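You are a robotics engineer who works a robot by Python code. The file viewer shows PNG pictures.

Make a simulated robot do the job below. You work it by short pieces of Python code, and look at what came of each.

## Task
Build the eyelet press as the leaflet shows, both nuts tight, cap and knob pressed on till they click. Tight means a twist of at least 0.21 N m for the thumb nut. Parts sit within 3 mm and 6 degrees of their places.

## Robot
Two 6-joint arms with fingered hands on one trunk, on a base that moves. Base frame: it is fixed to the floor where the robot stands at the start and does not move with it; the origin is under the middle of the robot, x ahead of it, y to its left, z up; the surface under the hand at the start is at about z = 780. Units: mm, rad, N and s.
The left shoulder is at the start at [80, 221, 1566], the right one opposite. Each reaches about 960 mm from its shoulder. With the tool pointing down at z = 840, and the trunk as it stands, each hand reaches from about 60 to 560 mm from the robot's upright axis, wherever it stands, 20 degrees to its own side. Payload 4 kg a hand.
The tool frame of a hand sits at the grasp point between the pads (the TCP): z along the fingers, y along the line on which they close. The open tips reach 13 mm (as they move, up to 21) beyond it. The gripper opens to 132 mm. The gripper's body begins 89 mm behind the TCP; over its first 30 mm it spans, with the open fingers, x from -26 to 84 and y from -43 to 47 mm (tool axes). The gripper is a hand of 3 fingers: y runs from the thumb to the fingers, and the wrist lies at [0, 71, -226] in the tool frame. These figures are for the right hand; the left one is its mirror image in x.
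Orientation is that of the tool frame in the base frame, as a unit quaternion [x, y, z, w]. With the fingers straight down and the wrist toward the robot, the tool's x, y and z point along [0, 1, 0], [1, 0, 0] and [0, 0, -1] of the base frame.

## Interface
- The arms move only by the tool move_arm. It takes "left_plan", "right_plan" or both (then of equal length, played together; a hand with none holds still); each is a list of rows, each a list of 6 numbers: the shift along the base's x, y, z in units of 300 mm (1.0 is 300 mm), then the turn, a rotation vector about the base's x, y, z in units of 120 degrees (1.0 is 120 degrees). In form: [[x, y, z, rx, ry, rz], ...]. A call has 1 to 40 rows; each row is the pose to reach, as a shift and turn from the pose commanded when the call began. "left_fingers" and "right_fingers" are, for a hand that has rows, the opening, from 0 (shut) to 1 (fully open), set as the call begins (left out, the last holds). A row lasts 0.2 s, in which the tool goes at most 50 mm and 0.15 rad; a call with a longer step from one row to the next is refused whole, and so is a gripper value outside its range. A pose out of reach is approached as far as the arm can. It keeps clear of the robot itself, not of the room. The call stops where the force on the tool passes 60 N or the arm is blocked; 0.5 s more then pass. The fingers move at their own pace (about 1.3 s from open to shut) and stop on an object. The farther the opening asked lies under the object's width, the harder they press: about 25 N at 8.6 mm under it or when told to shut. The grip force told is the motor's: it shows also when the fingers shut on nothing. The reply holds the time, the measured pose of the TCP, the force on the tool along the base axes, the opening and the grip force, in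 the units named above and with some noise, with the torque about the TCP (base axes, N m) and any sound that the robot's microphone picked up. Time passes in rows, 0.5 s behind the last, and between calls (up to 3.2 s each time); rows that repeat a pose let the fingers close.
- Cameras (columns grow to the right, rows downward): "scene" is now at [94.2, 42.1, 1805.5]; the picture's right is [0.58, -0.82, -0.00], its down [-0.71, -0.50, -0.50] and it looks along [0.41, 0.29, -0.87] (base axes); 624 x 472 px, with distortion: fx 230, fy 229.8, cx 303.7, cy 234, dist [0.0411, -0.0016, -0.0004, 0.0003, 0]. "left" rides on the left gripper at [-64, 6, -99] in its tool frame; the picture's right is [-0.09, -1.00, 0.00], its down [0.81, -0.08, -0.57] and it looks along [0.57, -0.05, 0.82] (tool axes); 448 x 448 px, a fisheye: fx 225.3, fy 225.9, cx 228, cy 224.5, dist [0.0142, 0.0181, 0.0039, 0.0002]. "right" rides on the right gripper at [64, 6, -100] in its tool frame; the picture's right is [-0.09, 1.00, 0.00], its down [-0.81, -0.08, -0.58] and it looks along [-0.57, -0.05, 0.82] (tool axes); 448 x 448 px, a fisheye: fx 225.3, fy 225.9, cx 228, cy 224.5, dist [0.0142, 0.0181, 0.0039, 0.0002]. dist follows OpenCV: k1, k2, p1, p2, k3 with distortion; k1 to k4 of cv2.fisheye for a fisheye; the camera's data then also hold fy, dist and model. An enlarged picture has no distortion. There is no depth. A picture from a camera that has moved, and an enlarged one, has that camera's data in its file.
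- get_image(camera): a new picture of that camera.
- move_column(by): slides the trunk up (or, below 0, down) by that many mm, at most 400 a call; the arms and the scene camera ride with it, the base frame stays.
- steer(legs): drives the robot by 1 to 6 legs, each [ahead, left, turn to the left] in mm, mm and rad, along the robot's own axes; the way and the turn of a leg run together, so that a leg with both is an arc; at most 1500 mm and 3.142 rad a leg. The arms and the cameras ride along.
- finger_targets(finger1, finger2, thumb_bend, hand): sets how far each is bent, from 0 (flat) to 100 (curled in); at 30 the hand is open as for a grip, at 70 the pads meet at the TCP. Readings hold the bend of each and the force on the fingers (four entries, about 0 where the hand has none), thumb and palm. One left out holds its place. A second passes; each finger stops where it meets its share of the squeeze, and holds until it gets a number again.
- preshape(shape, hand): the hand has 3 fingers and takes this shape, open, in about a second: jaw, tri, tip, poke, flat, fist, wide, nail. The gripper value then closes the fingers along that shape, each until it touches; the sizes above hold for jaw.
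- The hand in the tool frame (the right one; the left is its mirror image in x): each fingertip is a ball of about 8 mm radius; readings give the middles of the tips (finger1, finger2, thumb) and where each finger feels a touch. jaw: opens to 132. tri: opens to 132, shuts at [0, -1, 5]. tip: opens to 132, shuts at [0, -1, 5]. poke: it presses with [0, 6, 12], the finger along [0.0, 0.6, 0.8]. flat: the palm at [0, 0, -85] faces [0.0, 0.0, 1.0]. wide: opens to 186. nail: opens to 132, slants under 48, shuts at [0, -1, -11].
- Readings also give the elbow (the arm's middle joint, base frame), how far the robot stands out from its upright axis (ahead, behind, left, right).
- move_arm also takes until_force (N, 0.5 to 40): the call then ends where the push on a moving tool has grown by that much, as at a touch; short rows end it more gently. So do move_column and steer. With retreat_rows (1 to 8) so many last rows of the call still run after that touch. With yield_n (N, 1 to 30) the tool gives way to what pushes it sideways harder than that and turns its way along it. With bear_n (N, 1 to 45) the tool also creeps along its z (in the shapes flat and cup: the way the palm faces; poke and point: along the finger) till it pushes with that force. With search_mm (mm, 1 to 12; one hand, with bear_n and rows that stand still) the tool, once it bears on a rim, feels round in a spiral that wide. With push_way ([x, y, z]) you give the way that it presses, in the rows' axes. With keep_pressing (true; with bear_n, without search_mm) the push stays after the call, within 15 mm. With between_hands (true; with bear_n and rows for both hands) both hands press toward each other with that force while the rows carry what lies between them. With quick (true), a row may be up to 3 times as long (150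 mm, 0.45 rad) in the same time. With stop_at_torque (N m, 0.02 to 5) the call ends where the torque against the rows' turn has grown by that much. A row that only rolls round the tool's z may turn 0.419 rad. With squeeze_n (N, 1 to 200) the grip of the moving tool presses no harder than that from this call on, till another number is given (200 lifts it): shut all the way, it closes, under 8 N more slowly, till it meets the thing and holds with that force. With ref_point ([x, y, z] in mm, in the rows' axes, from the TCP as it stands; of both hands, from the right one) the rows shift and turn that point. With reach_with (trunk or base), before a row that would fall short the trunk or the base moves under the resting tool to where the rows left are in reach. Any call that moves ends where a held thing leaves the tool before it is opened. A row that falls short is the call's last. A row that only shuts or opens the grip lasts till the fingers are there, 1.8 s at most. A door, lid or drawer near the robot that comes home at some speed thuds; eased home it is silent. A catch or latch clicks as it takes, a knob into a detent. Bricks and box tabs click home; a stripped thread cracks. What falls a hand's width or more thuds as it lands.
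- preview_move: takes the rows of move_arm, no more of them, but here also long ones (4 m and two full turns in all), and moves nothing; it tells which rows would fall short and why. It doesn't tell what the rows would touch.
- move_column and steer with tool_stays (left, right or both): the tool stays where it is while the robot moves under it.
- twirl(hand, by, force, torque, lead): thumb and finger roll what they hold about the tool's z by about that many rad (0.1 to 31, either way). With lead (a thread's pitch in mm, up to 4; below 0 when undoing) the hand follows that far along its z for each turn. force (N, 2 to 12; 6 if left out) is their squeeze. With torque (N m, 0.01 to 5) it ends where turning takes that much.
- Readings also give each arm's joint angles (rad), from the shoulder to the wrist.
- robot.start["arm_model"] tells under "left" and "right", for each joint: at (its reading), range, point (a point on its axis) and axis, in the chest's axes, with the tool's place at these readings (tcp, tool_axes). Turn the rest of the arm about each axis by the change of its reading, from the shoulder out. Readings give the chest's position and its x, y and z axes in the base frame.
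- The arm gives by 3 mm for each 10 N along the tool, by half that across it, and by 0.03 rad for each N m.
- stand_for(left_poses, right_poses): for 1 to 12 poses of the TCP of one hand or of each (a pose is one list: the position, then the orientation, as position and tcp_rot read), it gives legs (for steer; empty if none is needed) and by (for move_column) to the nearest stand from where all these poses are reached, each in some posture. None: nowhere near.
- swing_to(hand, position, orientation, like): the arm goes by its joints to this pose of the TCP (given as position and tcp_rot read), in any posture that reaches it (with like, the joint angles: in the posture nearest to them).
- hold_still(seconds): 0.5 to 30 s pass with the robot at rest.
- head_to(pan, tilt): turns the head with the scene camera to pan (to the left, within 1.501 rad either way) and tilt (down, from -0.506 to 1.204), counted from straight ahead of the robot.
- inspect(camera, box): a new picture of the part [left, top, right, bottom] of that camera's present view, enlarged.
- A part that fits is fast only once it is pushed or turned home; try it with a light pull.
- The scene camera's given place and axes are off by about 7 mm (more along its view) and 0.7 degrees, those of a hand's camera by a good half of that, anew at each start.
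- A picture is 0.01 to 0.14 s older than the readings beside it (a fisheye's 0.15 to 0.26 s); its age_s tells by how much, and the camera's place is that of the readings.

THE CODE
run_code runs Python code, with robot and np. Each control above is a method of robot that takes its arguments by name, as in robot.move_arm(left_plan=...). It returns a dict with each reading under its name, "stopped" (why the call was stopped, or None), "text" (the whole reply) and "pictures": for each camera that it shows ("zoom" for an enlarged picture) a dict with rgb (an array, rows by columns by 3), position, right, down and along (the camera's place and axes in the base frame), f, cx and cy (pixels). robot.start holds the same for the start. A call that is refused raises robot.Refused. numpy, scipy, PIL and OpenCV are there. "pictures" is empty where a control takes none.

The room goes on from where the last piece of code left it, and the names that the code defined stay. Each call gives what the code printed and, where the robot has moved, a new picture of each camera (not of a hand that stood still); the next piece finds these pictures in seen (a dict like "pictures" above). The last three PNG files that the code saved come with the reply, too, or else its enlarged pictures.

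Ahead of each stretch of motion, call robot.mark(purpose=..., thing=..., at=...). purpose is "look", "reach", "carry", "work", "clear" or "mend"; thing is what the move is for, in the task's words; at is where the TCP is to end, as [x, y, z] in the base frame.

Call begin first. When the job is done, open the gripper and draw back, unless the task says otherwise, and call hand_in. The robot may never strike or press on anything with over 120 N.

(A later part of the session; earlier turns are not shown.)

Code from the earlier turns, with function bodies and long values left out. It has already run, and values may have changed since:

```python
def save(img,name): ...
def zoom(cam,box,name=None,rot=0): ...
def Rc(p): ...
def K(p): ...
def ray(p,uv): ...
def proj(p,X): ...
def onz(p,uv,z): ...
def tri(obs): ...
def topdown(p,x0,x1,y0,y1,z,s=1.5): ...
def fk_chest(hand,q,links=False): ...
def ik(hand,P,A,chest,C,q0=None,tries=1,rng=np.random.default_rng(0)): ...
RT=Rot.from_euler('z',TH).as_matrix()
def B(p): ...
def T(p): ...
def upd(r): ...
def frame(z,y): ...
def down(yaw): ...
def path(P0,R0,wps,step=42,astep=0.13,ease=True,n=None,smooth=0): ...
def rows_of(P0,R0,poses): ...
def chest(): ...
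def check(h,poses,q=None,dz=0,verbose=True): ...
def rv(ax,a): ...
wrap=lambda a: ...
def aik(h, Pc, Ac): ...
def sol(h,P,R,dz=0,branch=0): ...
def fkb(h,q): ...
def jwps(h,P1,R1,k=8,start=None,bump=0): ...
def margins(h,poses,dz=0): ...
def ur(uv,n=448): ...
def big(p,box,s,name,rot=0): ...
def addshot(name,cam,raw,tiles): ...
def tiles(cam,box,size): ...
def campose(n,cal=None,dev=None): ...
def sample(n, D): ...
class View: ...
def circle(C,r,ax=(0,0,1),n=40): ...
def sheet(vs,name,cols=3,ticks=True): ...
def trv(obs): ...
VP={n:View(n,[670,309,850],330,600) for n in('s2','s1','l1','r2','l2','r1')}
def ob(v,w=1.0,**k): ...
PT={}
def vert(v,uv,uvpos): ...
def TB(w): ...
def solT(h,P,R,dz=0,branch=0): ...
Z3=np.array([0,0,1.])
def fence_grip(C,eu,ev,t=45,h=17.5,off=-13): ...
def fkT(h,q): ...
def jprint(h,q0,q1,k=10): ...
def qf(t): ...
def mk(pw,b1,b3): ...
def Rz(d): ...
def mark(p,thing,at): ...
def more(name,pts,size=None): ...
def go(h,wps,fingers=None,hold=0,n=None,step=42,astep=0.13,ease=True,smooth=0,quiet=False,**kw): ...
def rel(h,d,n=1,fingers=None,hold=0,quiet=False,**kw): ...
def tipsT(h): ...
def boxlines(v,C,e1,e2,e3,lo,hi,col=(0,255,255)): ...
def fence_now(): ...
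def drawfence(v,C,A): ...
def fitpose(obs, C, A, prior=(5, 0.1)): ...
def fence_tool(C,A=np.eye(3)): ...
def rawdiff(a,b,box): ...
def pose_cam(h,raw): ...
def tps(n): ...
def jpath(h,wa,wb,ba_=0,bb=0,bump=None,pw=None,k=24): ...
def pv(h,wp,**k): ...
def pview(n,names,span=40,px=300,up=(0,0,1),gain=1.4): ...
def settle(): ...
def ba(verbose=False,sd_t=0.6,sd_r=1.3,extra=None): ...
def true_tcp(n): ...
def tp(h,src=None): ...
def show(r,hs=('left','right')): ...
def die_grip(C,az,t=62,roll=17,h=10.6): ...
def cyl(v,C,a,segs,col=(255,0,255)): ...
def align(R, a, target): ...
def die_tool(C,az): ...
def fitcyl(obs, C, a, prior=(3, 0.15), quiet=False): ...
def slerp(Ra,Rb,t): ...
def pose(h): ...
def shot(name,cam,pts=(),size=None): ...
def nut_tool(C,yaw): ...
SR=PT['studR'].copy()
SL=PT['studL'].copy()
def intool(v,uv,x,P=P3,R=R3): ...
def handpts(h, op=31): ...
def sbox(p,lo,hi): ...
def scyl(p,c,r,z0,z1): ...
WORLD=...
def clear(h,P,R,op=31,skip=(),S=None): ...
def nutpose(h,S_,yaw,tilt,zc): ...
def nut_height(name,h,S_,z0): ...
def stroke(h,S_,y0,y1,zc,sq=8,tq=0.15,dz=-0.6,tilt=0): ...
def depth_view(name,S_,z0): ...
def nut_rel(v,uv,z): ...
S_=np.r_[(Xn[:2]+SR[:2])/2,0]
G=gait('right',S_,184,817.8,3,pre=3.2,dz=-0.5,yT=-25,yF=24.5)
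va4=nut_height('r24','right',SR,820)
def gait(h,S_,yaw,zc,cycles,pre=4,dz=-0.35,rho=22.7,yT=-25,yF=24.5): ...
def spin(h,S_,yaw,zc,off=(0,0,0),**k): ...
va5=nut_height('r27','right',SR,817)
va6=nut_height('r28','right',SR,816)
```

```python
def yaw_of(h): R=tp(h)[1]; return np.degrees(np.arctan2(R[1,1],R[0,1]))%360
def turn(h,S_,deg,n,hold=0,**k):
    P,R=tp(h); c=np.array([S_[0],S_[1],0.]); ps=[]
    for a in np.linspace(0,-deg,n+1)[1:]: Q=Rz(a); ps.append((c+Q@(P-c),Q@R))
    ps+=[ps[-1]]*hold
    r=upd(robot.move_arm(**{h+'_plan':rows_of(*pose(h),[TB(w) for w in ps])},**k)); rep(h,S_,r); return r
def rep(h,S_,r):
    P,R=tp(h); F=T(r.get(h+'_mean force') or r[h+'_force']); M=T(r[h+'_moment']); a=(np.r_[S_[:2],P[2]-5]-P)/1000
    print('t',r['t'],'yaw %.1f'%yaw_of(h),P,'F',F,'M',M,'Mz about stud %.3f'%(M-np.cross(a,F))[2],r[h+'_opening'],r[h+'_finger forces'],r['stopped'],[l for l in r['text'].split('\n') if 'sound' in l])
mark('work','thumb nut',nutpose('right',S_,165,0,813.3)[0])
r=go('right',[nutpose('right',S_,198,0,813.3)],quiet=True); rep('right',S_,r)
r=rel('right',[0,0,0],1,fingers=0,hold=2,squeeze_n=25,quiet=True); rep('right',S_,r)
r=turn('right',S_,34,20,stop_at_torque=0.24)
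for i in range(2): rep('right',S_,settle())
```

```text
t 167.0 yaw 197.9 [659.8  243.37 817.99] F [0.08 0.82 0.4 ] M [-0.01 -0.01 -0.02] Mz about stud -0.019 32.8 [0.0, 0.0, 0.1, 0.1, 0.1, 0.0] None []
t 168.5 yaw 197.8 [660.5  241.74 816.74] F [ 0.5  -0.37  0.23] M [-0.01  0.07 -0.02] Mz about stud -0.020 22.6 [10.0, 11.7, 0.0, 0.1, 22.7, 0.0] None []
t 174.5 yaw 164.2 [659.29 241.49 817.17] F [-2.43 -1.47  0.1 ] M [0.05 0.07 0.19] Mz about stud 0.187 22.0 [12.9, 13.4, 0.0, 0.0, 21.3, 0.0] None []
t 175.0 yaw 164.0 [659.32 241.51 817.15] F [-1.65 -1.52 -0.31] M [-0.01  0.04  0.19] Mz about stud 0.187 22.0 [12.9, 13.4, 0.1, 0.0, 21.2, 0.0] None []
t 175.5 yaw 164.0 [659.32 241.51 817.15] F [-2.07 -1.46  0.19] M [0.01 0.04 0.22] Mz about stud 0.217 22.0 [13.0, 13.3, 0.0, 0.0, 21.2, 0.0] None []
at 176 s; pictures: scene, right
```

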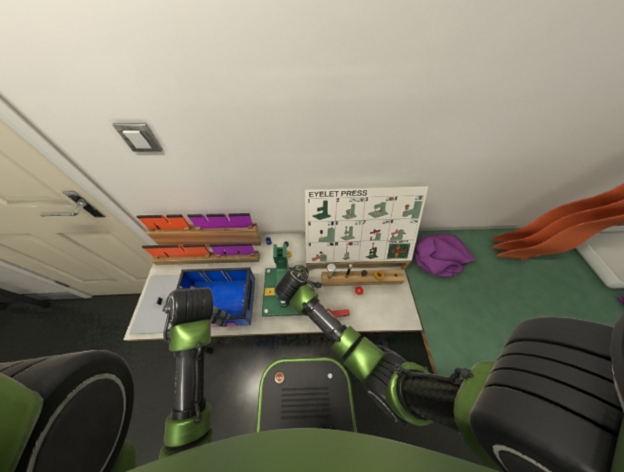

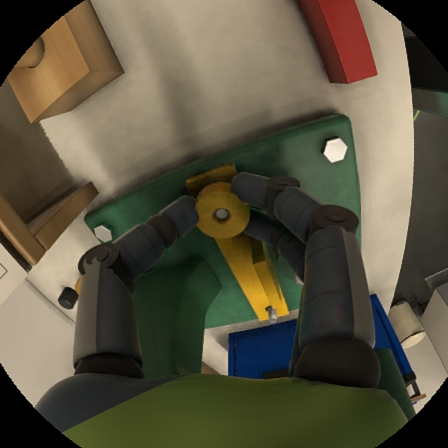

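```python
def regrip(h,S_,y0,zc):
    P,R=tp(h); ya=yaw_of(h); k=max(1,int(np.ceil(abs(y0-ya)/8.2)))
    ps=[(P,R),(P,R)]+[nutpose(h,S_,y,0,zc) for y in np.linspace(ya,y0,k+1)[1:]]
    r=upd(robot.move_arm(**{h+'_plan':rows_of(*pose(h),[TB(w) for w in ps]),h+'_fingers':0.245})); rep(h,S_,r)
mark('work','thumb nut',nutpose('right',S_,170,0,813.3)[0])
regrip('right',S_,198,813.3)
r=rel('right',[0,0,0],1,fingers=0,hold=2,squeeze_n=35,quiet=True); rep('right',S_,r)
shot('r29','right',[SR]); 
r=turn('right',S_,34,22,stop_at_torque=0.30)
for i in range(2): rep('right',S_,settle())
shot('r30','right',[SR]); sheet([View(n,[SR[0],SR[1],816],60,600,up=[0,0,1],gain=1.3) for n in('r29','r30')],'a.png')
```

```text
t 178.1 yaw 197.8 [660.4  241.92 818.73] F [-0.16  0.16 -0.1 ] M [ 0.01 -0.03 -0.02] Mz about stud -0.020 33.0 [0.0, 0.1, 0.1, 0.1, 0.0, 0.1] None []
t 179.7 yaw 197.9 [660.49 243.69 817.95] F [0.48 0.29 0.17] M [0.02 0.05 0.02] Mz about stud 0.020 22.9 [10.7, 11.5, 0.1, 0.1, 22.9, 0.0] None []
t 185.6 yaw 181.7 [660.69 241.82 817.61] F [1.74 1.61 0.  ] M [-0.    0.08  0.24] Mz about stud 0.244 22.6 [14.9, 11.3, 0.0, 0.0, 24.0, 0.0] stopped in row 12 (right hand): the torque grew by the amount asked; the commanded pose is now the measured one []
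t 186.1 yaw 181.7 [660.65 241.79 817.57] F [1.26 2.16 0.11] M [0.01 0.04 0.28] Mz about stud 0.285 22.6 [14.8, 11.2, 0.0, 0.0, 24.1, 0.0] None []
t 186.6 yaw 181.7 [660.65 241.79 817.57] F [1.82 1.93 0.24] M [-0.    0.02  0.29] Mz about stud 0.295 22.6 [14.8, 11.4, 0.0, 0.1, 24.0, 0.0] None []
at 187 s; pictures: scene, right, a.png
```

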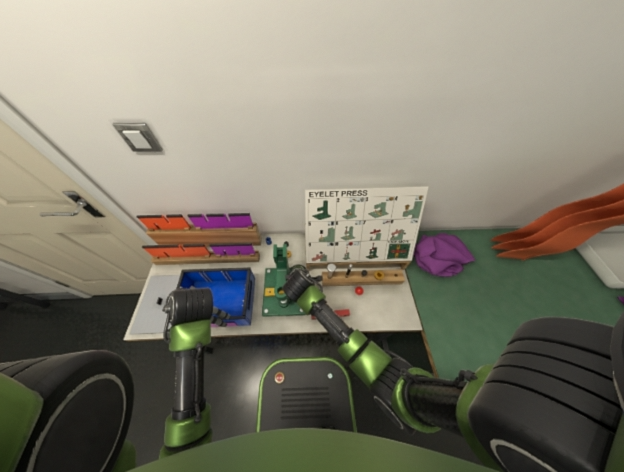

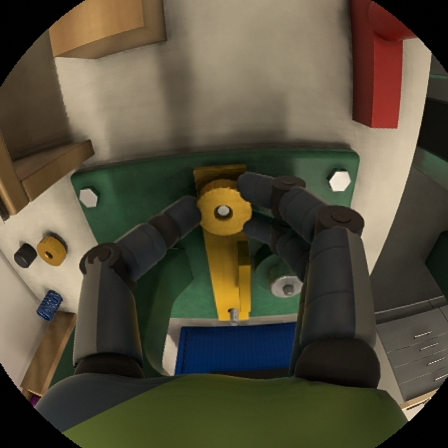

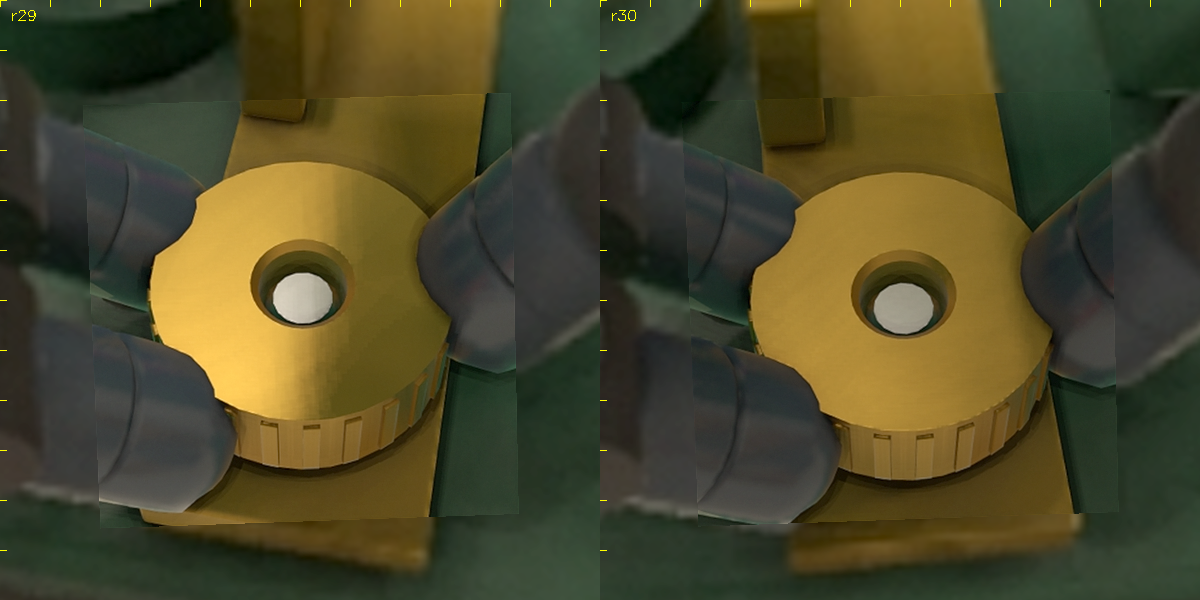

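```python
P,R=tp('right'); Pw=np.array([610,165,885.]); Rw=down(172)
wp=[(P+[0,0,1],R),(P+[0,-2,22],R),(P+[-12,-35,48],R),(Pw,Rw)]; print([clear('right',*w) for w in wp])
mark('clear','thumb nut',Pw)
ps=[(P,R)]+[(T(a),RT.T@b) for a,b in path(*pose('right'),[TB(w) for w in wp],step=20,smooth=1)]
r=upd(robot.move_arm(right_plan=rows_of(*pose('right'),[TB(w) for w in ps]),right_fingers=0.3)); show(r,('right',)); settle()
shot('r31','right',[SR,SL,PT['seat'],PT['bFR'],PT['boss'],PT['hR']]); shot('s31','scene',[[800,380,830],[700,500,850]])
v1=View('r31',SR+[0,0,-5],60,600,up=[0,0,1],gain=1.4); v2=View('s31',[800,400,830],400,600); v3=View('l2',[830,400,880],400,600,up=[0,0,1]); v4=View('r18',[860,350,830],300,600,up=[0,0,1])
sheet([v1,v2,v3,v4],'a.png',2)
N2=np.array([834.5,290.6,780.])
for yaw in(100,110,120,130):
    w=(N2+[0,0,17],down(yaw)); print(yaw,solT('left',*w,0,1),clear('left',*w,40))
```

```text
[(13.8, 'arm'), (17.3, 'boss'), (50.9, 'boss'), (32.7, 'ram')]
t 190.0 stopped None
right T [609.54 164.97 885.3 ] (read [609.44 164.79 885.5 ] ) y [-0.99  0.14 -0.  ] z [ 0.  0. -1.] F [-0.36 -0.72 -0.4 ] M [-0.    0.02  0.01] open 38.9 grip 0.1 ff [0.0, 0.0, 0.0, 0.0, 0.1, 0.0] touch None q [-0.64 -0.28  0.    2.01 -0.5  -1.23 -2.31]
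100 (np.float64(0.4430498744136262), array([-0.18,  0.45,  0.  ,  0.86, -2.42,  1.15, -1.47])) (32.2, 'fork')
110 (np.float64(0.41018000903578367), array([-0.19,  0.41,  0.  ,  0.93, -2.45,  1.06, -1.3 ])) (20.4, 'fork')
120 (np.float64(0.3513201338043266), array([-0.2 ,  0.37,  0.  ,  0.99, -2.51,  0.96, -1.11])) (8.1, 'fork')
130 (np.float64(0.2614648185521098), array([-0.22,  0.34,  0.  ,  1.03, -2.6 ,  0.87, -0.9 ])) (-4.1, 'fork')
at 191 s; pictures: scene, right, a.png
```

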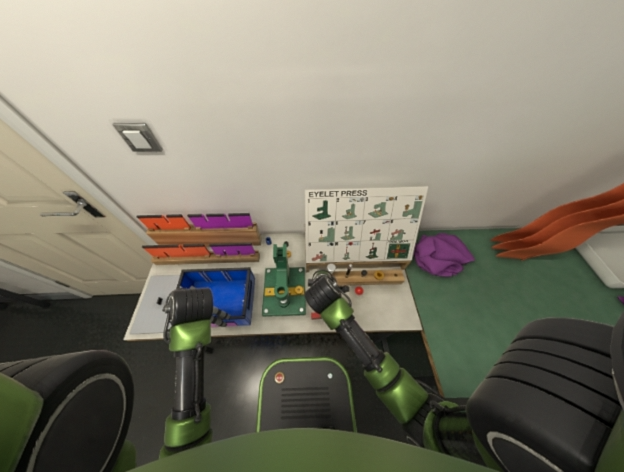

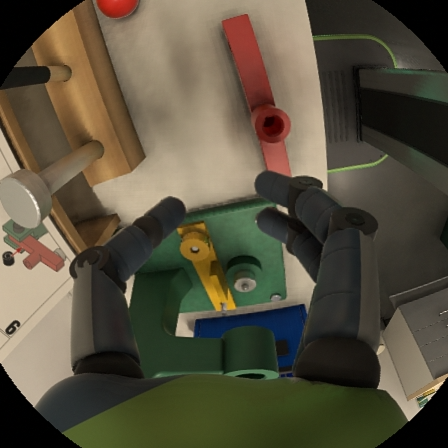

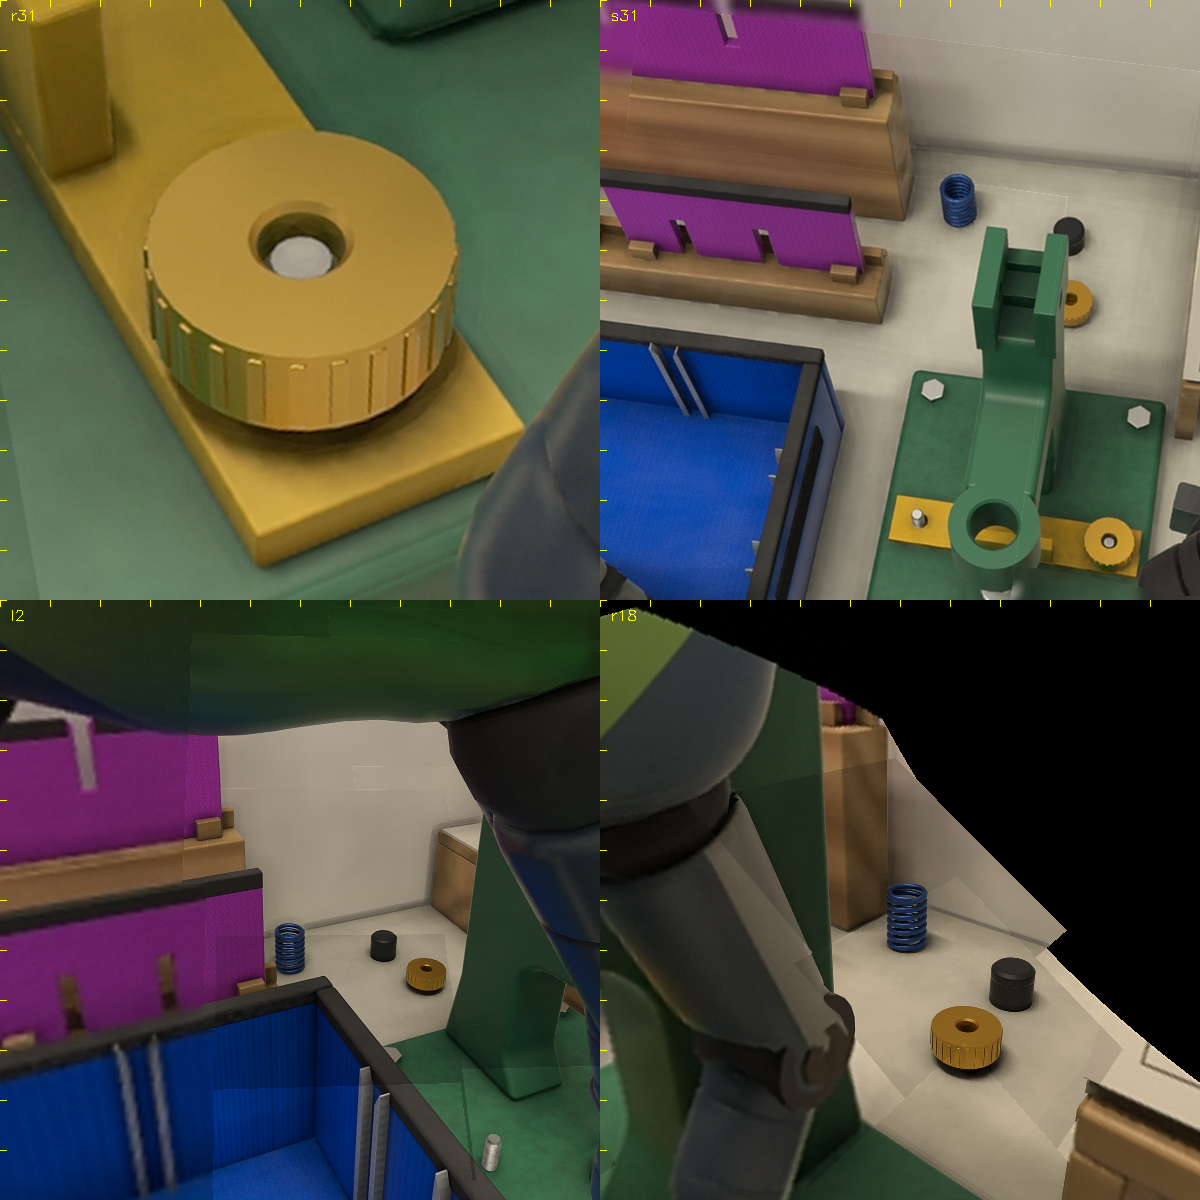

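```python
print('front plate',trv([(v2,(249,200)),(v3,(261,270))]),'back rack',trv([(v2,(281,106)),(v3,(243,240))]),'box',trv([(v2,(222,352)),(v3,(328,378))]))
print('wall',v2.on((450,160),780),'back rack foot',v2.on((304,220),780),v2.on((312,175),780),'front rack foot',v2.on((282,322),780),'stand',v3.on((437,228),210,1),v3.on((435,290),780))
vt=View('s2',[900,450,950],300,600); vt2=View('l2',[900,450,950],300,600,up=[0,0,1]); 
print('back plate top',v2.on((260,5),428,1))
WORLD['racks']=lambda p:np.minimum(sbox(p,(790,418,780),(850,760,890)),sbox(p,(890,415,780),(950,760,990)))
WORLD['wall']=lambda p:945-p[:,0]
WORLD['leaflet']=lambda p:np.minimum(sbox(p,(748,-212,780),(945,212,868)),np.maximum(np.maximum(np.abs(p[:,1])-212,p[:,2]-1130),-((p[:,0]-751.8)*0.866-(p[:,2]-865)*0.5)))
def armpts(h,q):
    c,C=chest(); P,A,pts=fk_chest(h,q,True); p=T(pts@C.T+c); S=[]
    for a,b,ra,rb in((p[3],p[4],55,45),(p[4],p[5],42,38)):
        for t in np.linspace(0,1,8): S.append(np.r_[a*(1-t)+b*t,ra*(1-t)+rb*t])
    return np.array(S)
def clear_all(h,P,R,op=31,skip=(),br=0):
    a=clear(h,P,R,op,skip); q=solT(h,P,R,0,br)[1]
    if q is None: return (-99,'unreachable')
    b=clear(h,np.zeros(3),np.eye(3),S=armpts(h,q),skip=skip); return a if a[0]<b[0] else (b[0],'arm:'+b[1])
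Rn2=down(100); Pn2=N2+[0,0,75]
print(clear_all('left',N2+[0,0,17],Rn2,40),clear_all('left',Pn2,Rn2,40))
P,R=tp('left'); Pm=np.array([735,430,1010.]); Rm=down(108)@rv([0,1,0],np.radians(-12))
print(solT('left',Pm,Rm,0,1),Rm[:,2])
W=jpath('left',(P,R),(Pm,Rm),0,1,bump=[0,-0.1,0,0.1,0,0,0])
for w in W[1::2]: print(w[0],w[1][:,2],clear_all('left',*w,40))
```

```text
front plate (array([823.71, 429.1 , 909.53]), [0.58, 0.58]) back rack (array([898.66, 420.85, 903.19]), [5.1, 5.1]) box (array([725.38, 427.95, 889.72]), [0.59, 0.59])
wall [956.59 322.21 780.  ] back rack foot [891.41 419.29 780.  ] [930.54 420.8  780.  ] front rack foot [806.92 418.74 780.  ] stand [953.04 210.   860.44] [978.58 186.75 780.  ]
back plate top [ 904.94  428.   1002.23]
(8.5, 'leaflet') (8.5, 'leaflet')
(np.float64(0.31784062025196214), array([ 0.09,  0.02,  0.  ,  2.08, -2.5 ,  1.69, -1.21])) [ 0.2   0.06 -0.98]
[ 604.43  567.13 1017.53] [ 0.34  0.17 -0.92] (101.1, 'bluebox')
[ 657.14  585.82 1069.63] [ 0.56  0.29 -0.78] (146.4, 'bluebox')
[ 700.73  583.47 1125.82] [ 0.73  0.33 -0.6 ] (194.9, 'bluebox')
[ 735.22  560.48 1175.4 ] [ 0.86  0.29 -0.42] (188.5, 'wall')
[ 761.33  521.41 1209.18] [ 0.93  0.19 -0.3 ] (162.9, 'wall')
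[ 779.94  474.05 1221.17] [ 0.97  0.05 -0.26] (144.8, 'wall')
[ 791.65  427.79 1209.71] [ 0.95 -0.09 -0.29] (133.5, 'wall')
[ 796.5   391.67 1177.7 ] [ 0.89 -0.2  -0.41] (128.8, 'wall')
[ 793.96  372.62 1132.01] [ 0.78 -0.24 -0.57] (102.2, 'fork')
[ 783.18  373.94 1082.14] [ 0.63 -0.2  -0.75] (71.9, 'fork')
[ 763.5   394.72 1038.4 ] [ 0.43 -0.09 -0.9 ] (44.9, 'fork')
[ 735.  430. 1010.] [ 0.2   0.06 -0.98] (44.3, 'fork')
at 191 s; pictures: none, as the robot has not moved
```

```python
WORLD['racks']=lambda p:np.minimum(sbox(p,(803,417,780),(848,760,913)),sbox(p,(888,417,780),(955,760,1006)))
WORLD['wall']=lambda p:953-p[:,0]; WORLD['bluebox']=lambda p:sbox(p,(535,420,780),(732,720,892))
Pm=np.array([808,385,1005.]); Rm=down(103)@rv([0,1,0],np.radians(-10))
for bump in([0,-0.05,0,-0.15,0,0,0],[0,-0.1,0,-0.1,0,0,0]):
    W=jpath('left',(P,R),(Pm,Rm),0,1,bump=bump,pw=[1.6,1,1,1,1,1,1])+[(np.array([832,335,950.]),slerp(Rm,Rn2,.6)),(np.array([835,298,895.]),Rn2),(Pn2,Rn2)]
    print([(w[0].round().tolist(),clear_all('left',*w,40)) for w in W[3::3]],clear_all('left',*W[-3],40))
    ok=[n for n in(26,27,28,29) if pv('left',W,n=n)]
    if ok: break
```

```text
[([670.0, 585.0, 1007.0], (86.0, 'bluebox')), ([754.0, 573.0, 1044.0], (112.9, 'racks')), ([821.0, 517.0, 1072.0], (75.7, 'racks')), ([859.0, 440.0, 1078.0], (49.9, 'racks')), ([869.0, 373.0, 1060.0], (36.4, 'racks')), ([856.0, 341.0, 1029.0], (44.9, 'racks')), ([830.0, 355.0, 1006.0], (52.3, 'racks')), ([832.0, 335.0, 950.0], (45.5, 'wall'))] (45.5, 'wall')
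26 every row is in reach
27 every row is in reach
28 every row is in reach
29 every row is in reach
at 191 s; pictures: scene
```

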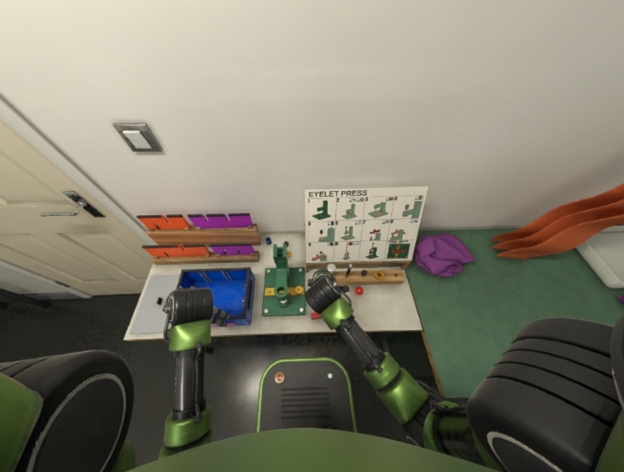

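```python
W=jpath('left',(P,R),(Pm,Rm),0,1,bump=[0,-0.13,0,-0.02,0,0,0],pw=[1.6,1,1,1,1,1,1])+[(np.array([832,335,950.]),slerp(Rm,Rn2,.6)),(np.array([835,298,895.]),Rn2),(Pn2,Rn2)]
print(min(clear_all('left',*w,40) for w in W[:-2]))
ok=[n for n in(27,28,29) if pv('left',W,n=n)]
if len(ok)==3:
    mark('reach','thumb nut',Pn2); r=go('left',W,n=28,fingers=0.29); settle()
    P,R=tp('left'); shot('l32','left',[PT['nut2'],PT['bBR'],PT['bBL'] if 'bBL' in PT else [752,371,800],PT['cap']]+list(tipsT('left')))
    PT['bBL']=np.array([752.2,370.8,800.2])
    A=pview('l32',['nut2','bBR','bBL','cap'],50,400)
    for X in tipsT('left'):
        v=View('l32',X,40,400,up=-R[:,2],gain=1.6); o,_=campose('l32'); A.append(v.circ(X,8,X-o).cross(X))
    sheet(A,'a.png',4)
```

```text
(45.5, 'wall')
27 every row is in reach
28 every row is in reach
29 every row is in reach
t 197.6 stopped None
left T [834.32 290.07 854.06] (read [834.86 289.56 854.4 ] ) y [-0.17  0.98  0.  ] z [-0. -0. -1.] F [ 1.08  0.04 -0.2 ] M [ 0.02  0.   -0.01] open 37.5 grip 0.1 ff [0.1, 0.0, 0.0, 0.1, 0.0, 0.0] touch None q [-0.18  0.38  0.    1.16 -2.47  1.32 -1.32]
at 198 s; pictures: scene, left, a.png
```

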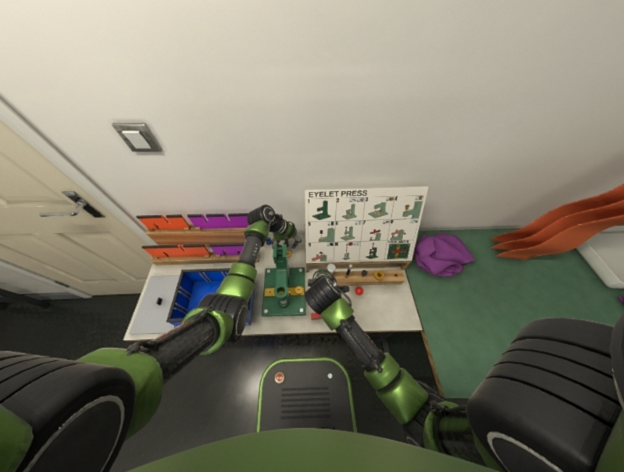

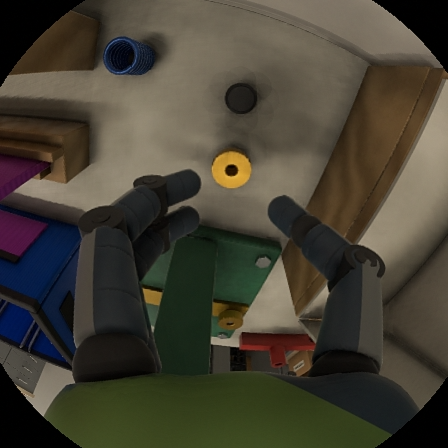

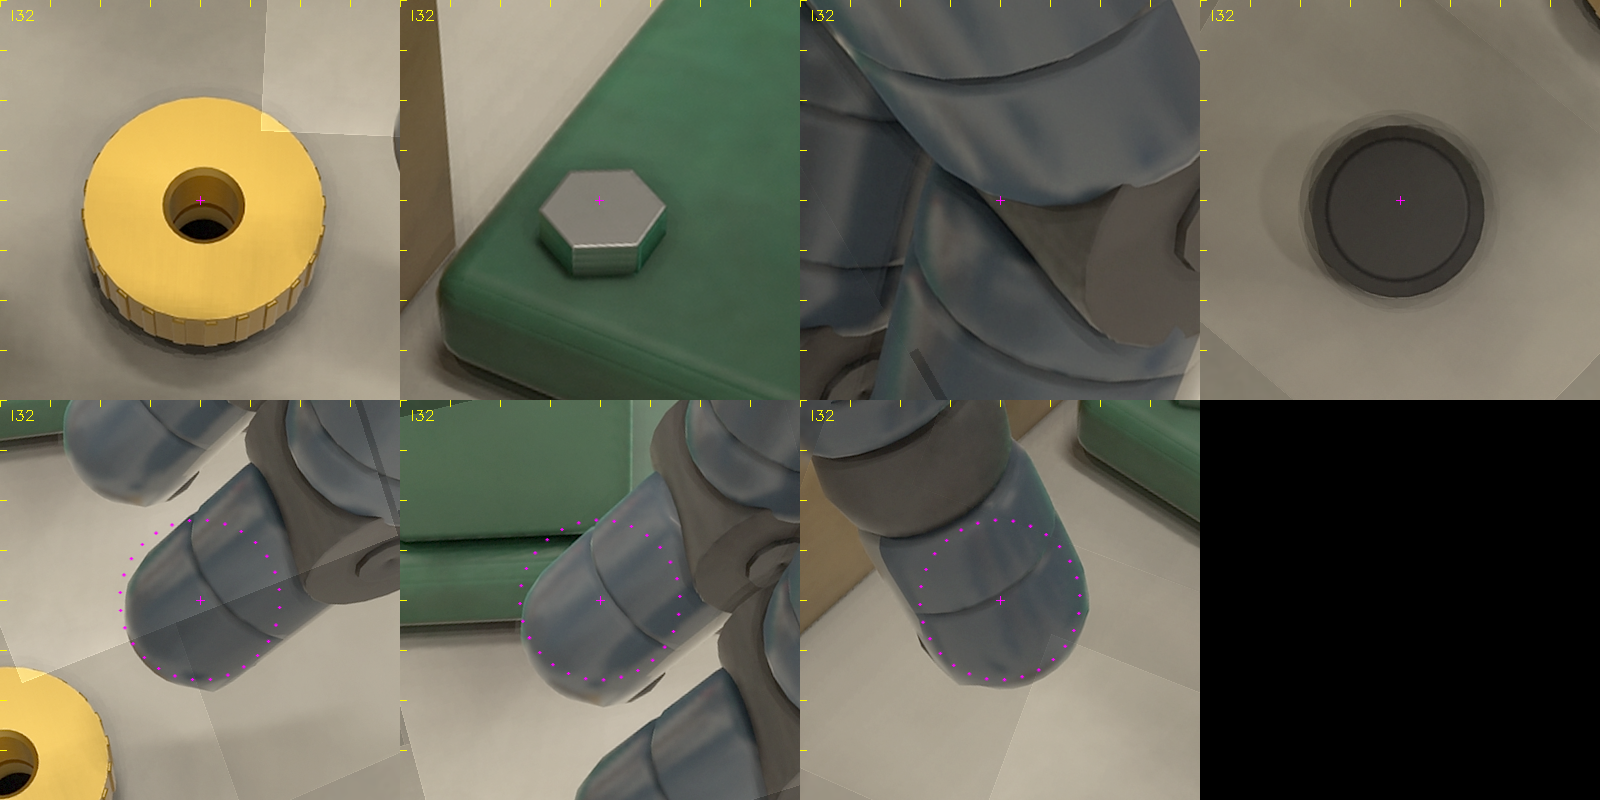

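```python
ob(A[0],2,nut2=(204,205)); ob(A[1],2,bBR=(203,208)); ob(A[3],2,cap=(197,210))
more('l32',[PT['spring'],SR])
A=pview('l32',['spring'],50,500)+[View('l32',SR+[0,0,-6],50,500,up=[0,0,1],gain=1.5)]; sheet(A,'a.png')
ba(); print(PT['nut2'],PT['cap'],PT['studL'],PT['studR'],true_tcp('l32')[0],tp('left')[0])
N2=np.r_[PT['nut2'][:2],780.]; d=tp('left')[0]-true_tcp('l32')[0]
Pn=N2+[0,0,16.8]-Rn2@[0,1.3,0]; mark('reach','thumb nut',Pn)
r=go('left',[(Pn+d+[0,0,1.5],Rn2)],step=20)
e=Pn-tp('left')[0]; print(e)
if not r['stopped']:
    r=rel('left',e*[.6,.6,1],2,fingers=0,hold=3,squeeze_n=10); print(r['left_fingertips'])
```

```text
rms 0.7 worst [('r2', 'kRf', 2.7), ('r2', 'studL', 1.9), ('l2', 'die', 1.9), ('s1', 'cap', 1.9)]
scene [ 1.35  2.68  1.99 -9.64 17.23 13.1 ] +- [2.01 1.97 1.4  2.09 2.07 1.56]
left [-3.17  1.67 -1.96 -0.55  0.81 -0.51] +- [0.68 0.96 0.97 2.31 1.7  1.55]
right [ 4.43  1.34 -2.58 -1.74  4.36  1.21] +- [0.46 0.72 0.54 1.75 1.52 1.32]
[834.79 290.65 796.03] [888.38 299.01 798.32] [658.94 363.14 814.8 ] [658.97 242.44 814.83] [834.28 289.86 854.41] [834.41 290.04 854.31]
t 199.6 stopped None
left T [835.27 289.12 799.09] (read [834.78 289.06 799.4 ] ) y [-0.17  0.99 -0.  ] z [ 0. -0. -1.] F [-0.33 -0.63  0.5 ] M [-0.01  0.03  0.02] open 37.5 grip 0.1 ff [0.0, 0.0, 0.1, 0.0, 0.0, 0.0] touch None q [-0.18  0.43  0.    0.92 -2.43  1.17 -1.45]
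[-0.26  0.25 -2.29]
t 201.0 stopped None
left T [835.34 289.35 797.48] (read [835.46 289.46 798.6 ] ) y [-0.17  0.99 -0.  ] z [ 0. -0. -1.] F [-0.7  -0.18 -0.5 ] M [-0.01 -0.03  0.  ] open 22.8 grip 10.5 ff [4.1, 5.5, 0.0, 0.0, 9.0, 0.1] touch [[-8.9, 12.6, 4.7], [10.1, 14.1, 5.0], [1.7, -12.8, 3.4]] q [-0.18  0.43  0.    0.91 -2.42  1.16 -1.46]
[[-12.3, 17.6, 5.1], [11.8, 18.6, 4.5], [-0.3, -19.0, 3.1]]
at 201 s; pictures: scene, left, a.png
```

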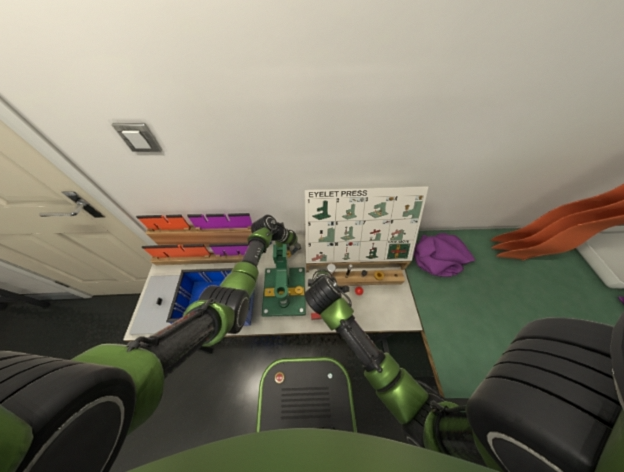

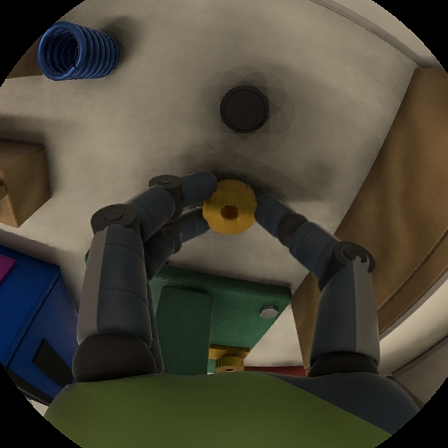

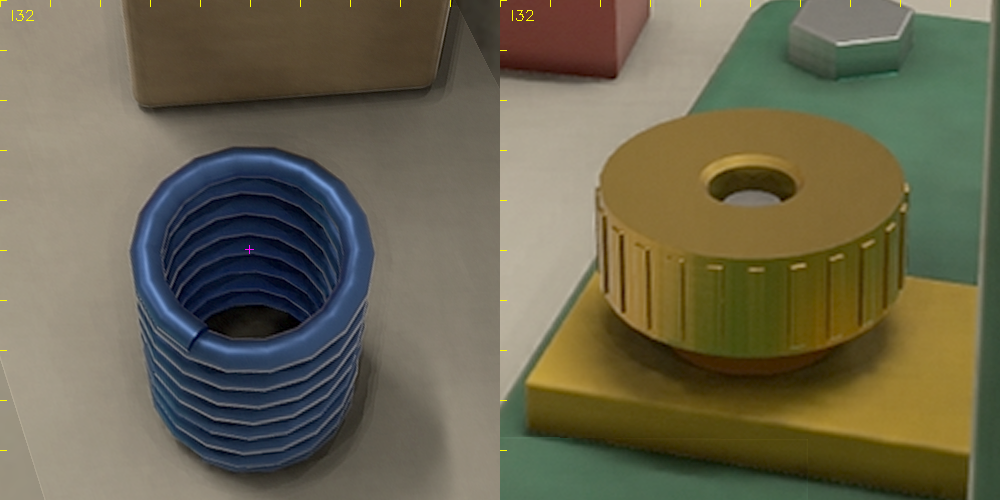

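```python
ob(A[0],3,spring=(252,251))
Pgrip,Rgrip=tp('left'); No=np.array([0,1.3,Pgrip[2]-780.3]); Na=np.array([0,0,-1.]); SL=PT['studL'].copy(); SR=PT['studR'].copy()
Pm=np.array([790,385,985.]); Rm=down(108)@rv([0,1,0],np.radians(-10)); Pq=np.array([650,410,905.]); Rq=down(193)
wend=nut_tool(SL+[0,0,7],194)
for bump in([0,-0.2,0,0.1,0,0,0],[0,-0.25,0,0.1,0,0,0],[0,-0.15,0,0.1,0,0,0]):
    W=[(Pgrip+[0,0,40],Rgrip),(np.array([833,305,895.]),Rgrip),(np.array([822,345,950.]),slerp(Rgrip,Rm,.5)),(Pm,Rm)]+jpath('left',(Pm,Rm),(Pq,Rq),1,0,bump=bump)+[(wend[0]+[-1,10,22],wend[1]),wend]
    print([(w[0].round().tolist(),clear_all('left',*w,24)) for w in W[1:-1:2]])
    ok=[n for n in(30,31,32,33) if pv('left',W,n=n)]
    if len(ok)>=3: break
```

```text
[([833.0, 305.0, 895.0], (27.6, 'leaflet')), ([790.0, 385.0, 985.0], (35.9, 'fork')), ([802.0, 338.0, 994.0], (35.4, 'fork')), ([809.0, 306.0, 1018.0], (20.0, 'fork')), ([814.0, 294.0, 1049.0], (20.0, 'fork')), ([817.0, 303.0, 1078.0], (35.1, 'fork')), ([819.0, 328.0, 1097.0], (50.1, 'fork')), ([818.0, 364.0, 1099.0], (62.2, 'fork')), ([811.0, 401.0, 1084.0], (72.6, 'fork')), ([797.0, 431.0, 1053.0], (82.3, 'fork')), ([774.0, 448.0, 1012.0], (81.2, 'racks')), ([741.0, 449.0, 968.0], (53.3, 'bluebox')), ([700.0, 434.0, 930.0], (19.8, 'bluebox')), ([650.0, 410.0, 905.0], (-0.1, 'bluebox'))]
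30 every row is in reach
31 every row is in reach
32 every row is in reach
33 every row is in reach
at 201 s; pictures: scene
```

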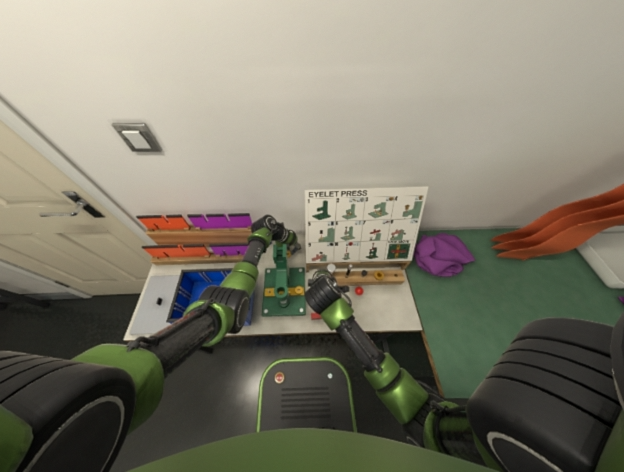

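```python
Pm=np.array([775,405,1000.]); Pq=np.array([658,388,935.]); Rq=down(191)
W=[(Pgrip+[0,0,40],Rgrip),(np.array([833,305,895.]),Rgrip),(np.array([820,350,955.]),slerp(Rgrip,Rm,.5)),(Pm,Rm)]+jpath('left',(Pm,Rm),(Pq,Rq),1,0,bump=[0.06,-0.17,0,0.08,0,0,0])+[(wend[0]+[-1,8,25],wend[1]),wend]
cl=[clear_all('left',*w,24) for w in W]; print([(w[0].round().tolist(),c) for w,c in list(zip(W,cl))[1::3]],cl[-3:])
ok=[n for n in(30,31,32) if pv('left',W,n=n)]
if len(ok)==3 and min(cl[2:-2])[0]>18:
    mark('carry','thumb nut',wend[0]); r=go('left',W,n=31); settle()
    P,R=tp('left'); C=P+R@No; shot('l33','left',[C+[0,0,5],PT['bFL'],PT['bBL'],SR,PT['seat']]); shot('r33','right',[SL,SR,PT['bFR']])
    w1=View('l33',C,60,700,up=[0,0,1],gain=1.3); w2=View('r33',SL+[0,0,5],50,700,up=[0,0,1],gain=1.3)
    for v in(w1,w2): cyl(v,C,R@Na,[(0,9),(4.3,15),(16,15),(16,5)]); cyl(v,SL,Z3,[(0,3),(-14,4.6)],(0,255,255))
    sheet([w1,w2],'a.png'); PT['nutR']=np.r_[SR[:2],817.8]
    A=pview('l33',['bFL','bBL','nutR','pip'],40,350); sheet(A,'b.png',4)
```

```text
[([833.0, 305.0, 895.0], (27.6, 'leaflet')), ([787.0, 382.0, 1005.0], (34.9, 'fork')), ([814.0, 331.0, 1047.0], (43.0, 'fork')), ([829.0, 324.0, 1103.0], (71.3, 'fork')), ([836.0, 358.0, 1142.0], (99.9, 'wall')), ([832.0, 411.0, 1140.0], (101.1, 'wall')), ([814.0, 450.0, 1095.0], (96.1, 'racks')), ([776.0, 453.0, 1025.0], (89.7, 'racks')), ([713.0, 420.0, 961.0], (50.5, 'bluebox')), ([659.0, 371.0, 864.0], (10.5, 'boss'))] [(35.9, 'boss'), (10.5, 'boss'), (4.0, 'boss')]
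30 every row is in reach
31 every row is in reach
32 every row is in reach
t 207.7 stopped None
left T [659.88 363.86 837.53] (read [660.62 364.03 837.8 ] ) y [-0.97 -0.24  0.  ] z [-0.  0. -1.] F [ 0.12 -0.57 -0.7 ] M [ 0.01 -0.03  0.01] open 22.1 grip 10.3 ff [3.5, 5.3, 0.0, 0.0, 8.2, 0.0] touch [[-8.7, 11.5, 3.8], [10.3, 13.8, 4.6], [2.3, -12.5, 3.8]] q [-0.37 -0.23  0.    1.83 -0.44 -1.04 -2.42]
at 208 s; pictures: scene, left, a.png, b.png
```

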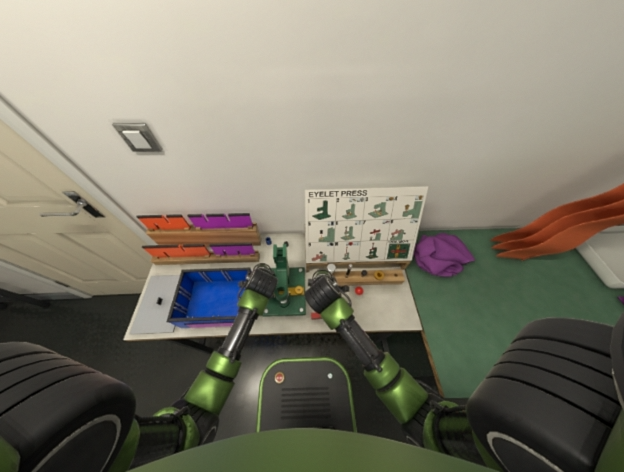

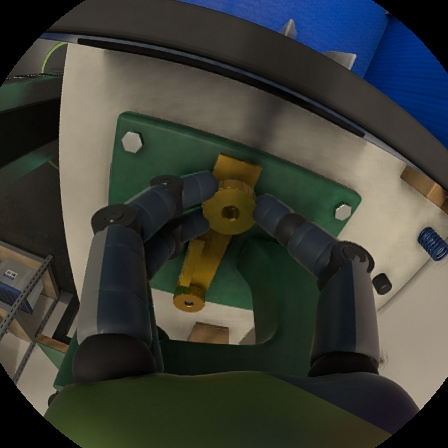

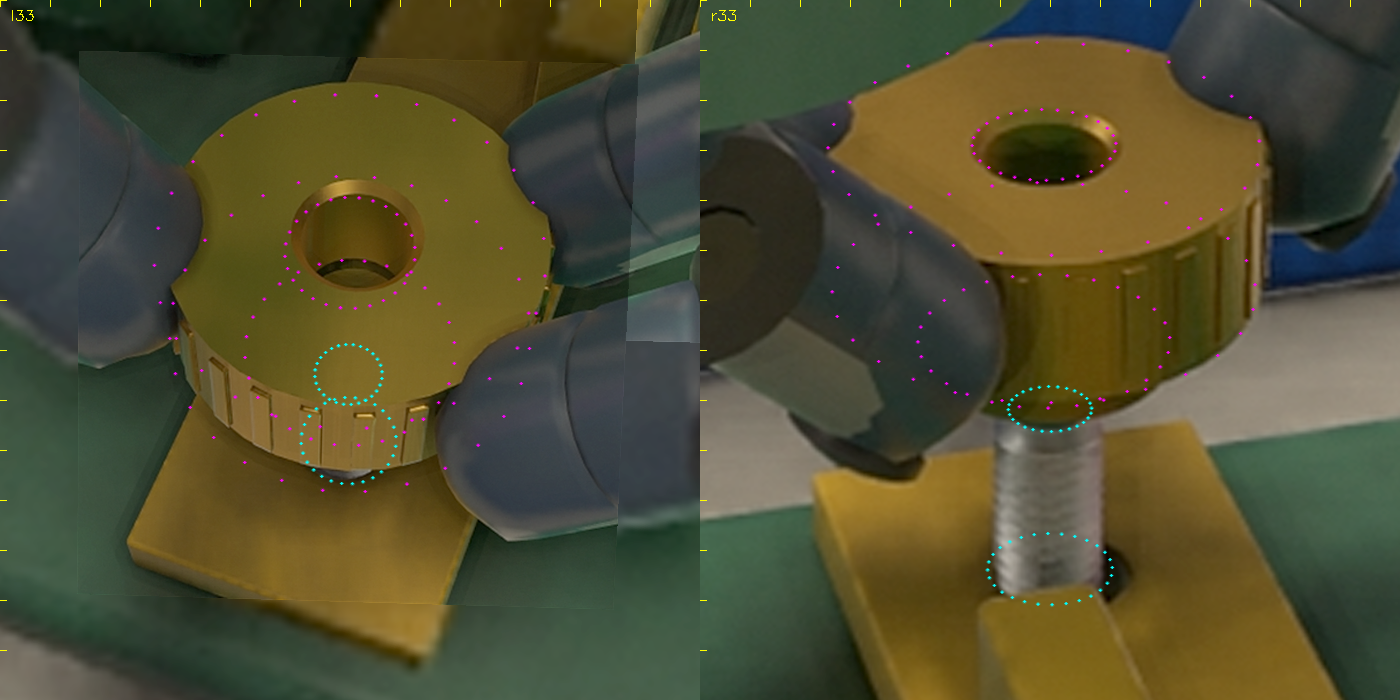

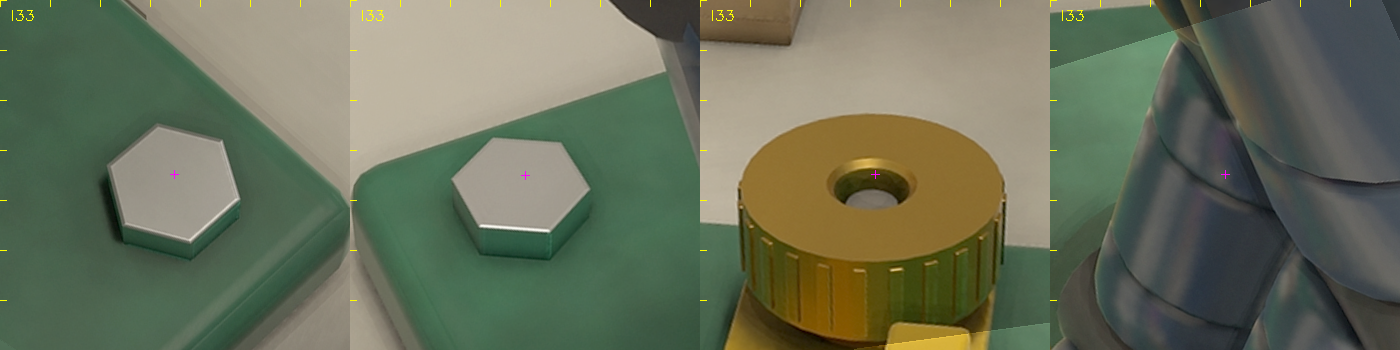

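```python
ob(A[0],1.5,bFL=(174,182)); ob(A[1],1.5,bBL=(171,183)); ob(A[2],2,nutR=(172,183))
ob(View('l32',SR+[0,0,-6],50,500,up=[0,0,1]),4) 
ob(VP['s2']) 
A3=pview('r33',['nutR','bFR'],40,350); sheet(A3,'b.png')
ba(); SL=PT['studL'].copy()
o=[('c',w1,(16,15),uv,.15) for uv in[(355,82),(553,250),(355,404),(230,128),(480,125),(220,357)]]+[('p',w1,16,(357,234),.15),('c',w1,(4.5,15),(355,471),.3)]
o+=[('p',w2,16,(346,146),.4),('c',w2,(16,15),(350,37),.3),('c',w2,(16,15),(350,265),.3),('s',w2,15,(568,220),.3)]
Pt,Rt=true_tcp('l33'); Cn,an=fitcyl(o,Pt+Rt@No,Rt@Na,prior=(1.2,.04)); print('nut-stud',Cn-SL,Rt.T@(Cn-Pt),'pose',Pt,tp('left')[0]); print(w2.on((348,572),SL[2]-14),w1.on((346,482),800.5))
```

```text
rms 0.7 worst [('r2', 'kRf', 2.7), ('s1', 'cap', 2.0), ('l2', 'spring', 1.9), ('r2', 'studL', 1.9)]
scene [ 1.33  2.3   2.07 -9.19 17.18 13.07] +- [2.01 1.9  1.39 2.01 2.07 1.54]
left [-3.35  2.17 -2.5  -1.95  0.42 -0.27] +- [0.63 0.82 0.81 1.95 1.65 1.53]
right [ 4.41  1.35 -2.56 -2.02  4.27  1.12] +- [0.46 0.72 0.53 1.73 1.49 1.3 ]
C [658.16 362.45 821.1 ] axis [ 0.92 -2.78 57.23] shift [-0.37 -1.02  0.44] maxres 2.0 +- [0.21 0.18 0.16 0.83 0.46]
nut-stud [-0.74 -0.63  6.33] [ 0.9   1.9  16.74] pose [659.79 363.75 837.84] [659.89 363.89 837.61]
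[658.68 362.59 800.77] [657.46 366.8  800.5 ]
at 208 s; pictures: b.png
```

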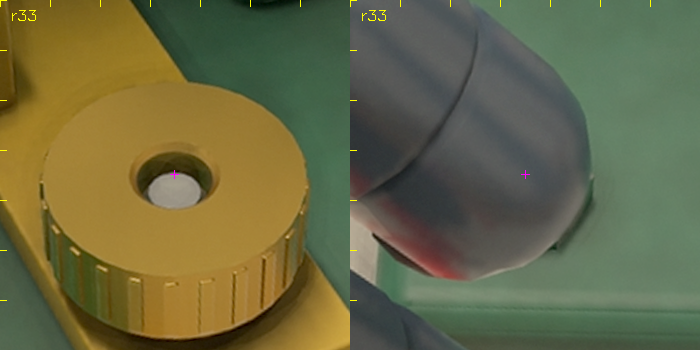

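```python
No=Rt.T@(Cn-Pt); Na=Rt.T@an; P,R=tp('left'); R1=align(R,Na,Z3); d=P-Pt; mark('carry','thumb nut',SL-[0,0,7]-R1@No)
r=go('left',[(SL+[-0.1,-0.1,2]-R1@No+d,R1)],step=3)
r=rel('left',[0,0,-14],12,until_force=3); P,R=tp('left'); dep=(P+R@No-SL); print('nut bottom rel. stud top',dep)
if dep[2]<-5.5:
    mark('work','thumb nut',P)
    r=turn('left',SL,21,3,stop_at_torque=0.15)
    vb0=nut_height('l34','left',SL,823); sheet([vb0,depth_view('l34',SL,823)],'a.png')
print([(y,round(solT('left',*nutpose('left',SL,y,0,815))[0],2),clear('left',*nutpose('left',SL,y,0,815))) for y in(168,171,174,177,198,201)])
```

```text
t 209.4 stopped None
left T [660.51 365.37 834.13] (read [660.19 364.93 834.5 ] ) y [-0.97 -0.24 -0.  ] z [ 0.01 -0.05 -1.  ] F [-0.25  0.19 -1.2 ] M [-0.01 -0.01 -0.01] open 20.7 grip 9.8 ff [3.2, 5.8, 0.0, 0.1, 8.6, 0.1] touch [[-8.9, 12.3, 5.4], [10.3, 14.2, 4.9], [2.3, -12.7, 3.6]] q [-0.33 -0.25  0.    1.83 -0.39 -0.99 -2.44]
t 212.0 stopped stopped in row 11 (left hand): the force on the tool changed by as much as was asked; the commanded pose now lies on the row's line, as far along as the tool got
left T [660.77 365.51 824.24] (read [660.8  365.14 824.5 ] ) y [-0.97 -0.24 -0.  ] z [ 0.01 -0.05 -1.  ] F [-0.48 -0.47 -0.6 ] M [-0.01  0.08  0.  ] open 20.5 grip 10.2 ff [3.5, 6.2, 0.0, 0.1, 8.3, 0.1] touch [[-9.8, 12.0, 5.0], [10.2, 13.4, 5.6], [2.6, -12.4, 4.0]] q [-0.33 -0.24  0.    1.8  -0.39 -0.96 -2.43]
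nut bottom rel. stud top [ 0.46  0.28 -7.2 ]
t 213.2 yaw 173.1 [660.89 364.92 824.85] F [-0.84 -1.19 -0.5 ] M [0.01 0.04 0.03] Mz about stud 0.029 20.5 [3.7, 6.6, 0.0, 0.0, 8.1, 0.0] None []
[(168, np.float64(-0.08), (9.4, 'arm')), (171, np.float64(0.01), (10.4, 'arm')), (174, np.float64(0.09), (10.6, 'bluebox')), (177, np.float64(0.18), (10.6, 'bluebox')), (198, np.float64(0.69), (3.6, 'boss')), (201, np.float64(0.75), (2.4, 'boss'))]
at 214 s; pictures: scene, left, a.png
```

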